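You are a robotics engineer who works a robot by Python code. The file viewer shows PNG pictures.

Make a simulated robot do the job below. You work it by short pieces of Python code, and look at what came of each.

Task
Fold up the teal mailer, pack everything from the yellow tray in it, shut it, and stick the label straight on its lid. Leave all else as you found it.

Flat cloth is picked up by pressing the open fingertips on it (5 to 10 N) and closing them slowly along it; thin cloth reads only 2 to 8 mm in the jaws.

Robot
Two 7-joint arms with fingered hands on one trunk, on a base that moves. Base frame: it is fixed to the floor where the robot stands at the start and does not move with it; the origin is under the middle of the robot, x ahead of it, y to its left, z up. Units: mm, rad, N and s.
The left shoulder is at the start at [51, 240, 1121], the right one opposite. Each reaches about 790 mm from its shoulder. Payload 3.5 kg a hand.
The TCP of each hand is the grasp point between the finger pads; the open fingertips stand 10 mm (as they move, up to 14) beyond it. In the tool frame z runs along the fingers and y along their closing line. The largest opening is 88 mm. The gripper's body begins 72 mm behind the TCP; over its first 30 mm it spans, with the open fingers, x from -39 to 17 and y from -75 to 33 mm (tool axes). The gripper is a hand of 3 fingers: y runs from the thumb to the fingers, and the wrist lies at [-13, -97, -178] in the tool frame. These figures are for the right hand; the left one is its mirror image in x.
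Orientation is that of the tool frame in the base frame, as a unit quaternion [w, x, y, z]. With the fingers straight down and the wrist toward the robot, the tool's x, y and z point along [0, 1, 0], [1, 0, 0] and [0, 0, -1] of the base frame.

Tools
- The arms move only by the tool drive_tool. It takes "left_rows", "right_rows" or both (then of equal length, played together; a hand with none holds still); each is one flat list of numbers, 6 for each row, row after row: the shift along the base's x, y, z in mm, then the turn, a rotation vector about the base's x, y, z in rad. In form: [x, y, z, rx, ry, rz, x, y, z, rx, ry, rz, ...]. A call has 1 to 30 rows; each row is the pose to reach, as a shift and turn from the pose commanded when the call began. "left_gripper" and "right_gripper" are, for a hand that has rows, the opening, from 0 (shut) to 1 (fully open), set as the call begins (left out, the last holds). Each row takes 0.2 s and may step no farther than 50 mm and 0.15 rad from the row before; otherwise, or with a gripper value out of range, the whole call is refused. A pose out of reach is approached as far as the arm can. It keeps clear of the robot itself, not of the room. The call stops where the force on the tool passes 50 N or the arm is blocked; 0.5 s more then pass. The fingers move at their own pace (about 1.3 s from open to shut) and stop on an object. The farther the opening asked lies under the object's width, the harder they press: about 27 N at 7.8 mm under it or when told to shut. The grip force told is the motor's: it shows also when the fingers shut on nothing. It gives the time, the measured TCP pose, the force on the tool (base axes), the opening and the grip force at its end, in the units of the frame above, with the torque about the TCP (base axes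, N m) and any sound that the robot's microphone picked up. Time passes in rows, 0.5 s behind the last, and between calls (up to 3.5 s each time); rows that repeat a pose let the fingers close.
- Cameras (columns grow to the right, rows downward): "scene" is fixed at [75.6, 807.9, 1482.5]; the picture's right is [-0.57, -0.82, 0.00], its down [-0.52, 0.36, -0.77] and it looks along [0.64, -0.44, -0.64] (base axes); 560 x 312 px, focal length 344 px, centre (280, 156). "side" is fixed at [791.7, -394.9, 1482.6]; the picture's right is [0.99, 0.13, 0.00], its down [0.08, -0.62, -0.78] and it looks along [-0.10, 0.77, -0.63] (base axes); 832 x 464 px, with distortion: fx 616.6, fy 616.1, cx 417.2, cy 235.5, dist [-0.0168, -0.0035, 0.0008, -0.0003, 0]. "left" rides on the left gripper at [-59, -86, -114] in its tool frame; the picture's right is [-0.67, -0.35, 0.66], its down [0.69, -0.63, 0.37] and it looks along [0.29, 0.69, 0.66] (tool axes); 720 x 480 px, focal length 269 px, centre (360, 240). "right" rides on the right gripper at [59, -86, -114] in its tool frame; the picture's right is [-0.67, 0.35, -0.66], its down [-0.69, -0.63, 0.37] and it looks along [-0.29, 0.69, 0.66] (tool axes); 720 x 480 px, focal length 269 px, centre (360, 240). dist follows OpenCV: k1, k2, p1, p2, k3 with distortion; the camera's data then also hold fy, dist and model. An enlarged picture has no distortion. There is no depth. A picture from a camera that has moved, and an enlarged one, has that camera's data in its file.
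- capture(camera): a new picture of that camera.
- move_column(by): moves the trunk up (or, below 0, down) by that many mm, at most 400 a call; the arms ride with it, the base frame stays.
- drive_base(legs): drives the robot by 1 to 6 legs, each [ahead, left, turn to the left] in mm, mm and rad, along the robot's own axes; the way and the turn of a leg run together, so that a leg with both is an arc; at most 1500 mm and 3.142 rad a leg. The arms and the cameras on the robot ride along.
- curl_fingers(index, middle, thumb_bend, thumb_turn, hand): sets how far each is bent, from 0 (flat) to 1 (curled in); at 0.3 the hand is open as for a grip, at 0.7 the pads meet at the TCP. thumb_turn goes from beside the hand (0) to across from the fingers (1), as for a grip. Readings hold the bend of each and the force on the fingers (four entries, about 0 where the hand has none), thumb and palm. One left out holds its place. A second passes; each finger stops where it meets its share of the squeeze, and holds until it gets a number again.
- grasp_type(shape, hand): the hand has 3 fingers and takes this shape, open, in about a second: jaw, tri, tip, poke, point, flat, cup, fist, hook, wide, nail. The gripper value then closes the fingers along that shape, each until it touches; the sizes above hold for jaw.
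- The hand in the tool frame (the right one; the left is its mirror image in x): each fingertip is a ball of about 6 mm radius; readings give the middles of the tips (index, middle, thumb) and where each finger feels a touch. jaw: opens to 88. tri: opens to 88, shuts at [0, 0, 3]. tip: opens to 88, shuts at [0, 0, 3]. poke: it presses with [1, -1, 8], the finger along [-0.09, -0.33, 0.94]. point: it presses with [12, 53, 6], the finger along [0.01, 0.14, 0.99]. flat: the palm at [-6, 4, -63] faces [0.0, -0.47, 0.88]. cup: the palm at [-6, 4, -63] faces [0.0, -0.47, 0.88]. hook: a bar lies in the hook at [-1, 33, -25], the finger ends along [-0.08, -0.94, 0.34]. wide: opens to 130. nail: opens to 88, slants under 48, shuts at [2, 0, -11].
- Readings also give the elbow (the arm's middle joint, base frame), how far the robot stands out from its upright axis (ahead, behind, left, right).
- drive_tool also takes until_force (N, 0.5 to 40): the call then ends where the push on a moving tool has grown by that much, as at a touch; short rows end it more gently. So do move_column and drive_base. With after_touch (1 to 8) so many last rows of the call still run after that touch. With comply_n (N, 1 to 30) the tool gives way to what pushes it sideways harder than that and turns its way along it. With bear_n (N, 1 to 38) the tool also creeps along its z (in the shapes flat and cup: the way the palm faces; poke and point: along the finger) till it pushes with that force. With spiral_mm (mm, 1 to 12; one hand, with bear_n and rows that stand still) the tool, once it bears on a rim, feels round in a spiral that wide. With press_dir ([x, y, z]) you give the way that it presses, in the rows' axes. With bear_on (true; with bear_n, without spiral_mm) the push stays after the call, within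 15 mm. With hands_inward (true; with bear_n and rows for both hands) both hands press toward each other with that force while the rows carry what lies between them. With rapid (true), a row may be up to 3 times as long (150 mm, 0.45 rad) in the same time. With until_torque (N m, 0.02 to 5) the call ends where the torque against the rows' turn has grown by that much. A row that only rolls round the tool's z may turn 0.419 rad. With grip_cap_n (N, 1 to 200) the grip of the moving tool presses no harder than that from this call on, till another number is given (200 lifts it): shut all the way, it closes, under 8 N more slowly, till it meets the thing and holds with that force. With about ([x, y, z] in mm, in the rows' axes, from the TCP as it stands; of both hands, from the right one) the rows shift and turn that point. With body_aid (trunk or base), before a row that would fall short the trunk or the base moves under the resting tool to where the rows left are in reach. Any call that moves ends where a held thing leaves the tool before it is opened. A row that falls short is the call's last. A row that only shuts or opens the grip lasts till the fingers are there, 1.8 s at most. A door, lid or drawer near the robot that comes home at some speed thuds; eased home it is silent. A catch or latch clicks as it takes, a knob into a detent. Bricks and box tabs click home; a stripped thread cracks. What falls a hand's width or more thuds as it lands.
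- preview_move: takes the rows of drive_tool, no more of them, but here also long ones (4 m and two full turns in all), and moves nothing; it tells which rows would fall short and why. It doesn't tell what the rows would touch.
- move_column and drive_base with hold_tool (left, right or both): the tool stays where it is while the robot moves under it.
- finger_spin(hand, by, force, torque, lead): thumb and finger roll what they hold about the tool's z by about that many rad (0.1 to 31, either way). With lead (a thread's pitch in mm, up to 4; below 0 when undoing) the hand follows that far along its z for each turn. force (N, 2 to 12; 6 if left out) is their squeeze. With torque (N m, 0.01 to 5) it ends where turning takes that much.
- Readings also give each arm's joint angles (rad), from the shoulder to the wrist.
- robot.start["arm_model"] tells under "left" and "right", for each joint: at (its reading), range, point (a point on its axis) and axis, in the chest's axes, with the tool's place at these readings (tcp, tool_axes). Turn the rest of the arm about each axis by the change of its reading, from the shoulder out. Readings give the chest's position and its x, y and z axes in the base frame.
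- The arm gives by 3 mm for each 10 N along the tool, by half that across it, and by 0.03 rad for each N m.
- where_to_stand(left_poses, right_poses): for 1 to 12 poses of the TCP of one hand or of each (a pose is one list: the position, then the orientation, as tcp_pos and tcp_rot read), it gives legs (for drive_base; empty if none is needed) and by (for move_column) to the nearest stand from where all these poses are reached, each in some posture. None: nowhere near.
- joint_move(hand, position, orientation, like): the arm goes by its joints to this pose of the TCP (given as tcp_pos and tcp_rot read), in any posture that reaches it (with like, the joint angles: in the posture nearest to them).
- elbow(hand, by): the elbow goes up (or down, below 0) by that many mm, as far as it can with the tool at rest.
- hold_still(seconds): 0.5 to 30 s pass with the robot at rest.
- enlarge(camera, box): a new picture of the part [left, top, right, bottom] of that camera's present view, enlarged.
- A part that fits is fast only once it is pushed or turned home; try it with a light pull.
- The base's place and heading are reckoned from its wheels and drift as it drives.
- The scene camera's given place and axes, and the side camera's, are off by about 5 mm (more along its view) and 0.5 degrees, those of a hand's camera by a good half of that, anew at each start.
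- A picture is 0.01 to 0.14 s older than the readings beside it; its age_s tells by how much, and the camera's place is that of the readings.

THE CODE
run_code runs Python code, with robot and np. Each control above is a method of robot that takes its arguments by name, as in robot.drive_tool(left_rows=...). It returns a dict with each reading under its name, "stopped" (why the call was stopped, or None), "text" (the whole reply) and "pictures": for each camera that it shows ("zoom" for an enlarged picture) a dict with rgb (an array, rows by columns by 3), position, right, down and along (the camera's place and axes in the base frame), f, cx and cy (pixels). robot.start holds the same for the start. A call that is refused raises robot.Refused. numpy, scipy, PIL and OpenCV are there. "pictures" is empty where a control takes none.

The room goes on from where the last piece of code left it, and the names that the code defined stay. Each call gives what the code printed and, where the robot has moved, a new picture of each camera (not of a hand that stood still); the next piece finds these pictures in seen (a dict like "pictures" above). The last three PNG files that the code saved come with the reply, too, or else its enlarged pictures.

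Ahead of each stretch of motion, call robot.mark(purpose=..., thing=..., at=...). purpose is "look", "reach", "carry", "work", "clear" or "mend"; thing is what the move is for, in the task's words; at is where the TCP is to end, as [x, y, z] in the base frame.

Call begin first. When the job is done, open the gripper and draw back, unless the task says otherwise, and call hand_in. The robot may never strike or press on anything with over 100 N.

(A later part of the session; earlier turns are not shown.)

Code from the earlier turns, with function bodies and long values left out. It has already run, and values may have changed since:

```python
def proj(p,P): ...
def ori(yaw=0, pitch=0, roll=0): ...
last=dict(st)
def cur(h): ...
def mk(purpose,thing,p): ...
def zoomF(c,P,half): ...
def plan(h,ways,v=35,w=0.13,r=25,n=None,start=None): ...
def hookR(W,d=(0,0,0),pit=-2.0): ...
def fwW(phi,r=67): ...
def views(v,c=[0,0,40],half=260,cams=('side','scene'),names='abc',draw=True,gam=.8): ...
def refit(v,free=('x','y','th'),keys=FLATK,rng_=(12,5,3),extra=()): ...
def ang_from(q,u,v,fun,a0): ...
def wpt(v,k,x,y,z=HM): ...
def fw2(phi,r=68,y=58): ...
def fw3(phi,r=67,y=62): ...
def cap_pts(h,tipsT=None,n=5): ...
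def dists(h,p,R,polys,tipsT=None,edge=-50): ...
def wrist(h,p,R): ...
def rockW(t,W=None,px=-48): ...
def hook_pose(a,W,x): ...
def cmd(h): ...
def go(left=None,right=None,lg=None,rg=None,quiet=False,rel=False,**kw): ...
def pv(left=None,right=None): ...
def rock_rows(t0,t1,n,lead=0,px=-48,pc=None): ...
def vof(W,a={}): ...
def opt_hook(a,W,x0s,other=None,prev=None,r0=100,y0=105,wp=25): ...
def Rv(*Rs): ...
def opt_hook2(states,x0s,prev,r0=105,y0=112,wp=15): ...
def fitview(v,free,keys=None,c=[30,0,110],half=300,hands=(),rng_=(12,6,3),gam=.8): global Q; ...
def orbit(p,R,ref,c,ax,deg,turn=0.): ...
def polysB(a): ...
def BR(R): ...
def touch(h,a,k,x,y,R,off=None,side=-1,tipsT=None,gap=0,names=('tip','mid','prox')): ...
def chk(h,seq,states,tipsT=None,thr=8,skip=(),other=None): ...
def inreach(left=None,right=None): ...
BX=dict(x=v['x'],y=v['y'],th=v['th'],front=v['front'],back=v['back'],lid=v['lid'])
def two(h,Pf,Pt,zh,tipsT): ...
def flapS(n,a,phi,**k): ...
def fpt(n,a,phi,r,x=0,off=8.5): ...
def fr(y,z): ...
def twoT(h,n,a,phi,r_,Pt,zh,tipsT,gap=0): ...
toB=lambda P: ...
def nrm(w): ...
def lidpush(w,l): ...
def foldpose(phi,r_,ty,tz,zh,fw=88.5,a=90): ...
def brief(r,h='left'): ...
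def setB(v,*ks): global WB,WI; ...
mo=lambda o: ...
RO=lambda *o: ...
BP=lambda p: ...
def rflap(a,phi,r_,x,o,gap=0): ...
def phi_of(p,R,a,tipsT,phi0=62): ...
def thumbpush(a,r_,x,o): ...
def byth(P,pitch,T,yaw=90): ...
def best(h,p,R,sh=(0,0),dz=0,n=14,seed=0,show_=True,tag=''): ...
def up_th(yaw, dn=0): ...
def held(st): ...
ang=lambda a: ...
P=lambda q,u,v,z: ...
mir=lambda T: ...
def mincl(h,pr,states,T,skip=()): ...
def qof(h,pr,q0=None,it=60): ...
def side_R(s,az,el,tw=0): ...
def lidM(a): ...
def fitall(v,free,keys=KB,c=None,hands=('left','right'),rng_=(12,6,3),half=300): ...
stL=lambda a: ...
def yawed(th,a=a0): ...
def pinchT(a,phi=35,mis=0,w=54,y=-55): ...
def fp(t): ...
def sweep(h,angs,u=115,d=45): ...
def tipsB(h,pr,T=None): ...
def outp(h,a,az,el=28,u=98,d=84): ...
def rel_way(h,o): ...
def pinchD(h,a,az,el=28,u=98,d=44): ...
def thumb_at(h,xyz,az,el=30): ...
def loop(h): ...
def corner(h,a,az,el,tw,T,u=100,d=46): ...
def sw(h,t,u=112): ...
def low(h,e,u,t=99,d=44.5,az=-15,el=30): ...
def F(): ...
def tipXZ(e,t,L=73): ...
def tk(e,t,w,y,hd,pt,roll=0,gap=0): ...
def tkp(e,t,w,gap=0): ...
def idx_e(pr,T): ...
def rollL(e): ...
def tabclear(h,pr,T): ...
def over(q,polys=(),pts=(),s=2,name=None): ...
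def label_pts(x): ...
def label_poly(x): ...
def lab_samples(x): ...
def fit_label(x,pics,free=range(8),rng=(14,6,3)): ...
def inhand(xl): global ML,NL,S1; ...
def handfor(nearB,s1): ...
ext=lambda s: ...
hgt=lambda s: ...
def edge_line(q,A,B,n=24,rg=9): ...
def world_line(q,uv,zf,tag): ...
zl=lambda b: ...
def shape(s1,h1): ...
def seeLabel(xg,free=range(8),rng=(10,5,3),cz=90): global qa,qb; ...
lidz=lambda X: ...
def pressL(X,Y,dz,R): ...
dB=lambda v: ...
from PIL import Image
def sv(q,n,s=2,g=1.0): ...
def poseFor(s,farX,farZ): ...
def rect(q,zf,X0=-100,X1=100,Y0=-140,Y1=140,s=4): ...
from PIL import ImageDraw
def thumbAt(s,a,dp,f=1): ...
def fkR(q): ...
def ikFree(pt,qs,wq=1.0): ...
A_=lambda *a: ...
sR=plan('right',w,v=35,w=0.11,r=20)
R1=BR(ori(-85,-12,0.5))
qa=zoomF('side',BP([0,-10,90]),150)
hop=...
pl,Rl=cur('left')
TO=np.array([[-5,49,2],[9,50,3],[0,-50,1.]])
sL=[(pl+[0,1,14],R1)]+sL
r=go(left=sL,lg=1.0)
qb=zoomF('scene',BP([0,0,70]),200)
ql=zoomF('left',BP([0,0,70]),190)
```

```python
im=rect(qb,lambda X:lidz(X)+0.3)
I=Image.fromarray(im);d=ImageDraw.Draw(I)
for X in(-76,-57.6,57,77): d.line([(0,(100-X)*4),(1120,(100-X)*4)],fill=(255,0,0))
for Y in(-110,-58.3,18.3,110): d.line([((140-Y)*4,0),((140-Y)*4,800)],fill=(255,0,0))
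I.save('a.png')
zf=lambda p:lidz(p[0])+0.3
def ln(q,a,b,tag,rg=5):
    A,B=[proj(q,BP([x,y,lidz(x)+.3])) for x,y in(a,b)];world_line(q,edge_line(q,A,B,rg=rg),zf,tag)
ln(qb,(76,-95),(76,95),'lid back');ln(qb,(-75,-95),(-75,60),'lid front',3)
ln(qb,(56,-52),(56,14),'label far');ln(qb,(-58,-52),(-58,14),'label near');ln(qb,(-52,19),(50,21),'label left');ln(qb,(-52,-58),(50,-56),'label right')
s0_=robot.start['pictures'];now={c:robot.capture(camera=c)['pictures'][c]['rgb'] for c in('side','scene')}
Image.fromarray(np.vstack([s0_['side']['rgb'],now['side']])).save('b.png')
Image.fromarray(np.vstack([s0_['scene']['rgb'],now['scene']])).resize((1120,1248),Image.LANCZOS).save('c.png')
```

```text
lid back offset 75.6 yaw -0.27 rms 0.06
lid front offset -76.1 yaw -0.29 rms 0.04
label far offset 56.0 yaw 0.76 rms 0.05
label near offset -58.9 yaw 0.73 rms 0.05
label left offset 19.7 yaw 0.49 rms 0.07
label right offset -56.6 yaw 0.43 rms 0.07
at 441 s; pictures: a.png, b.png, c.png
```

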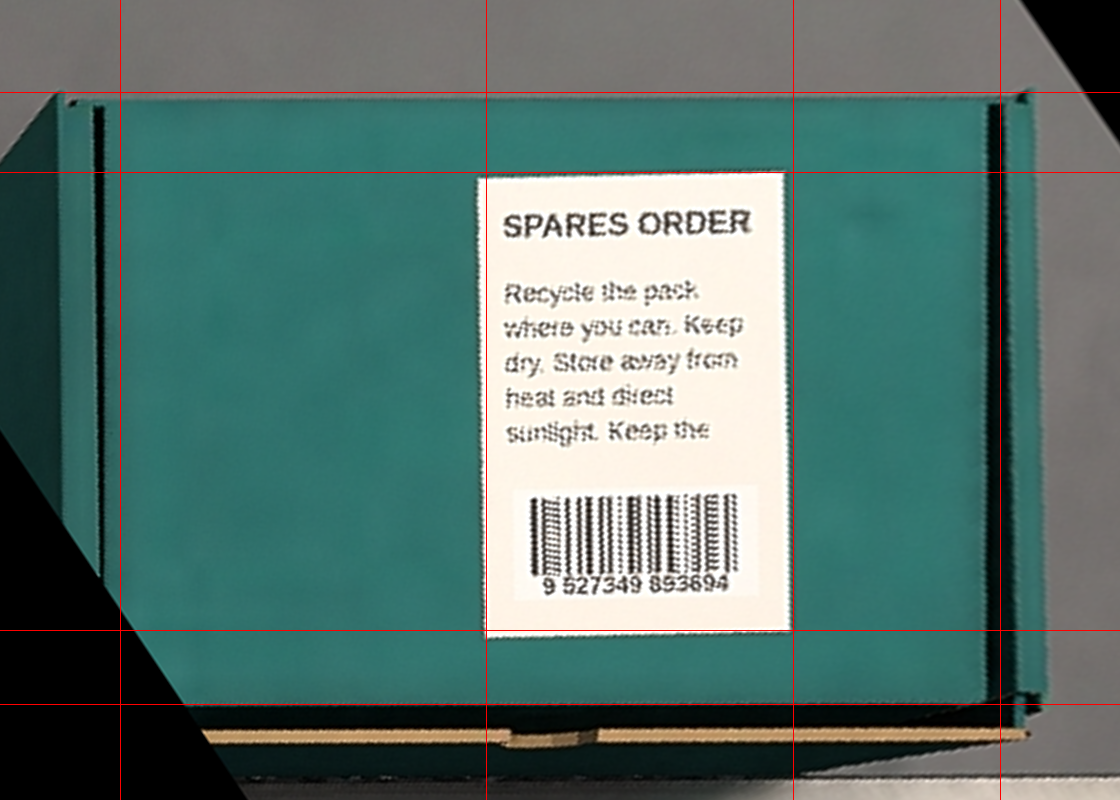

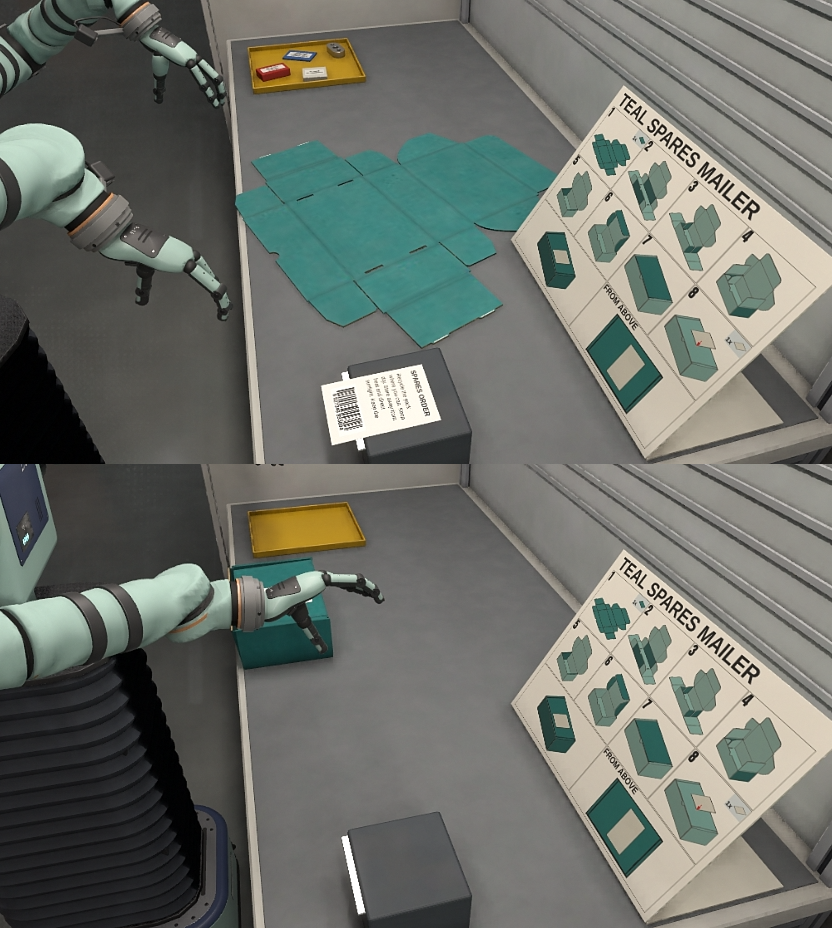

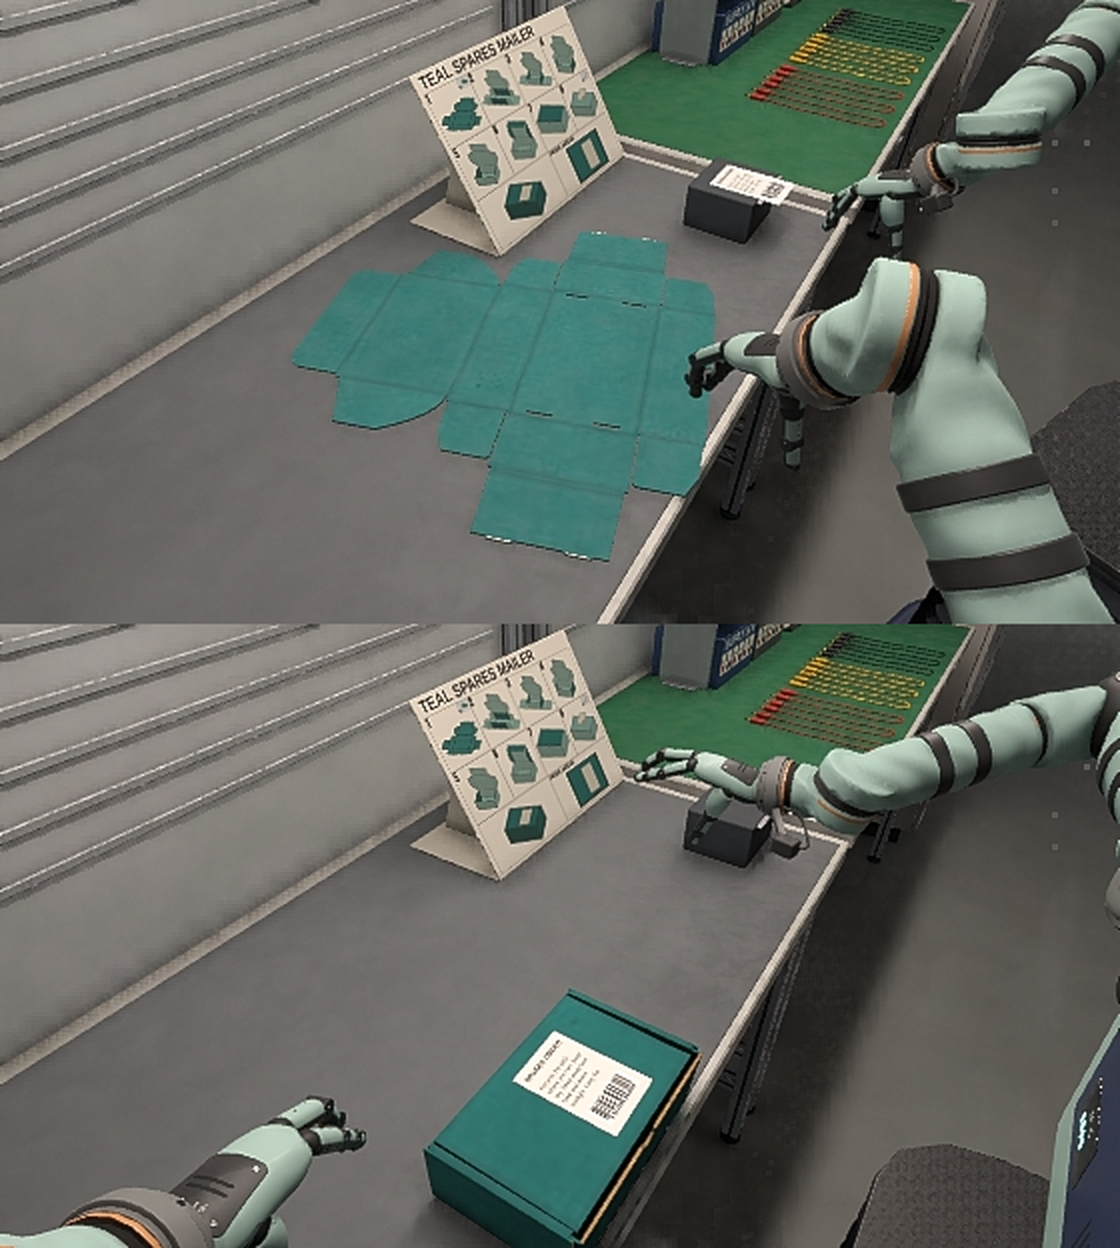

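Request:
hand_in()

```text
Handed in.
```

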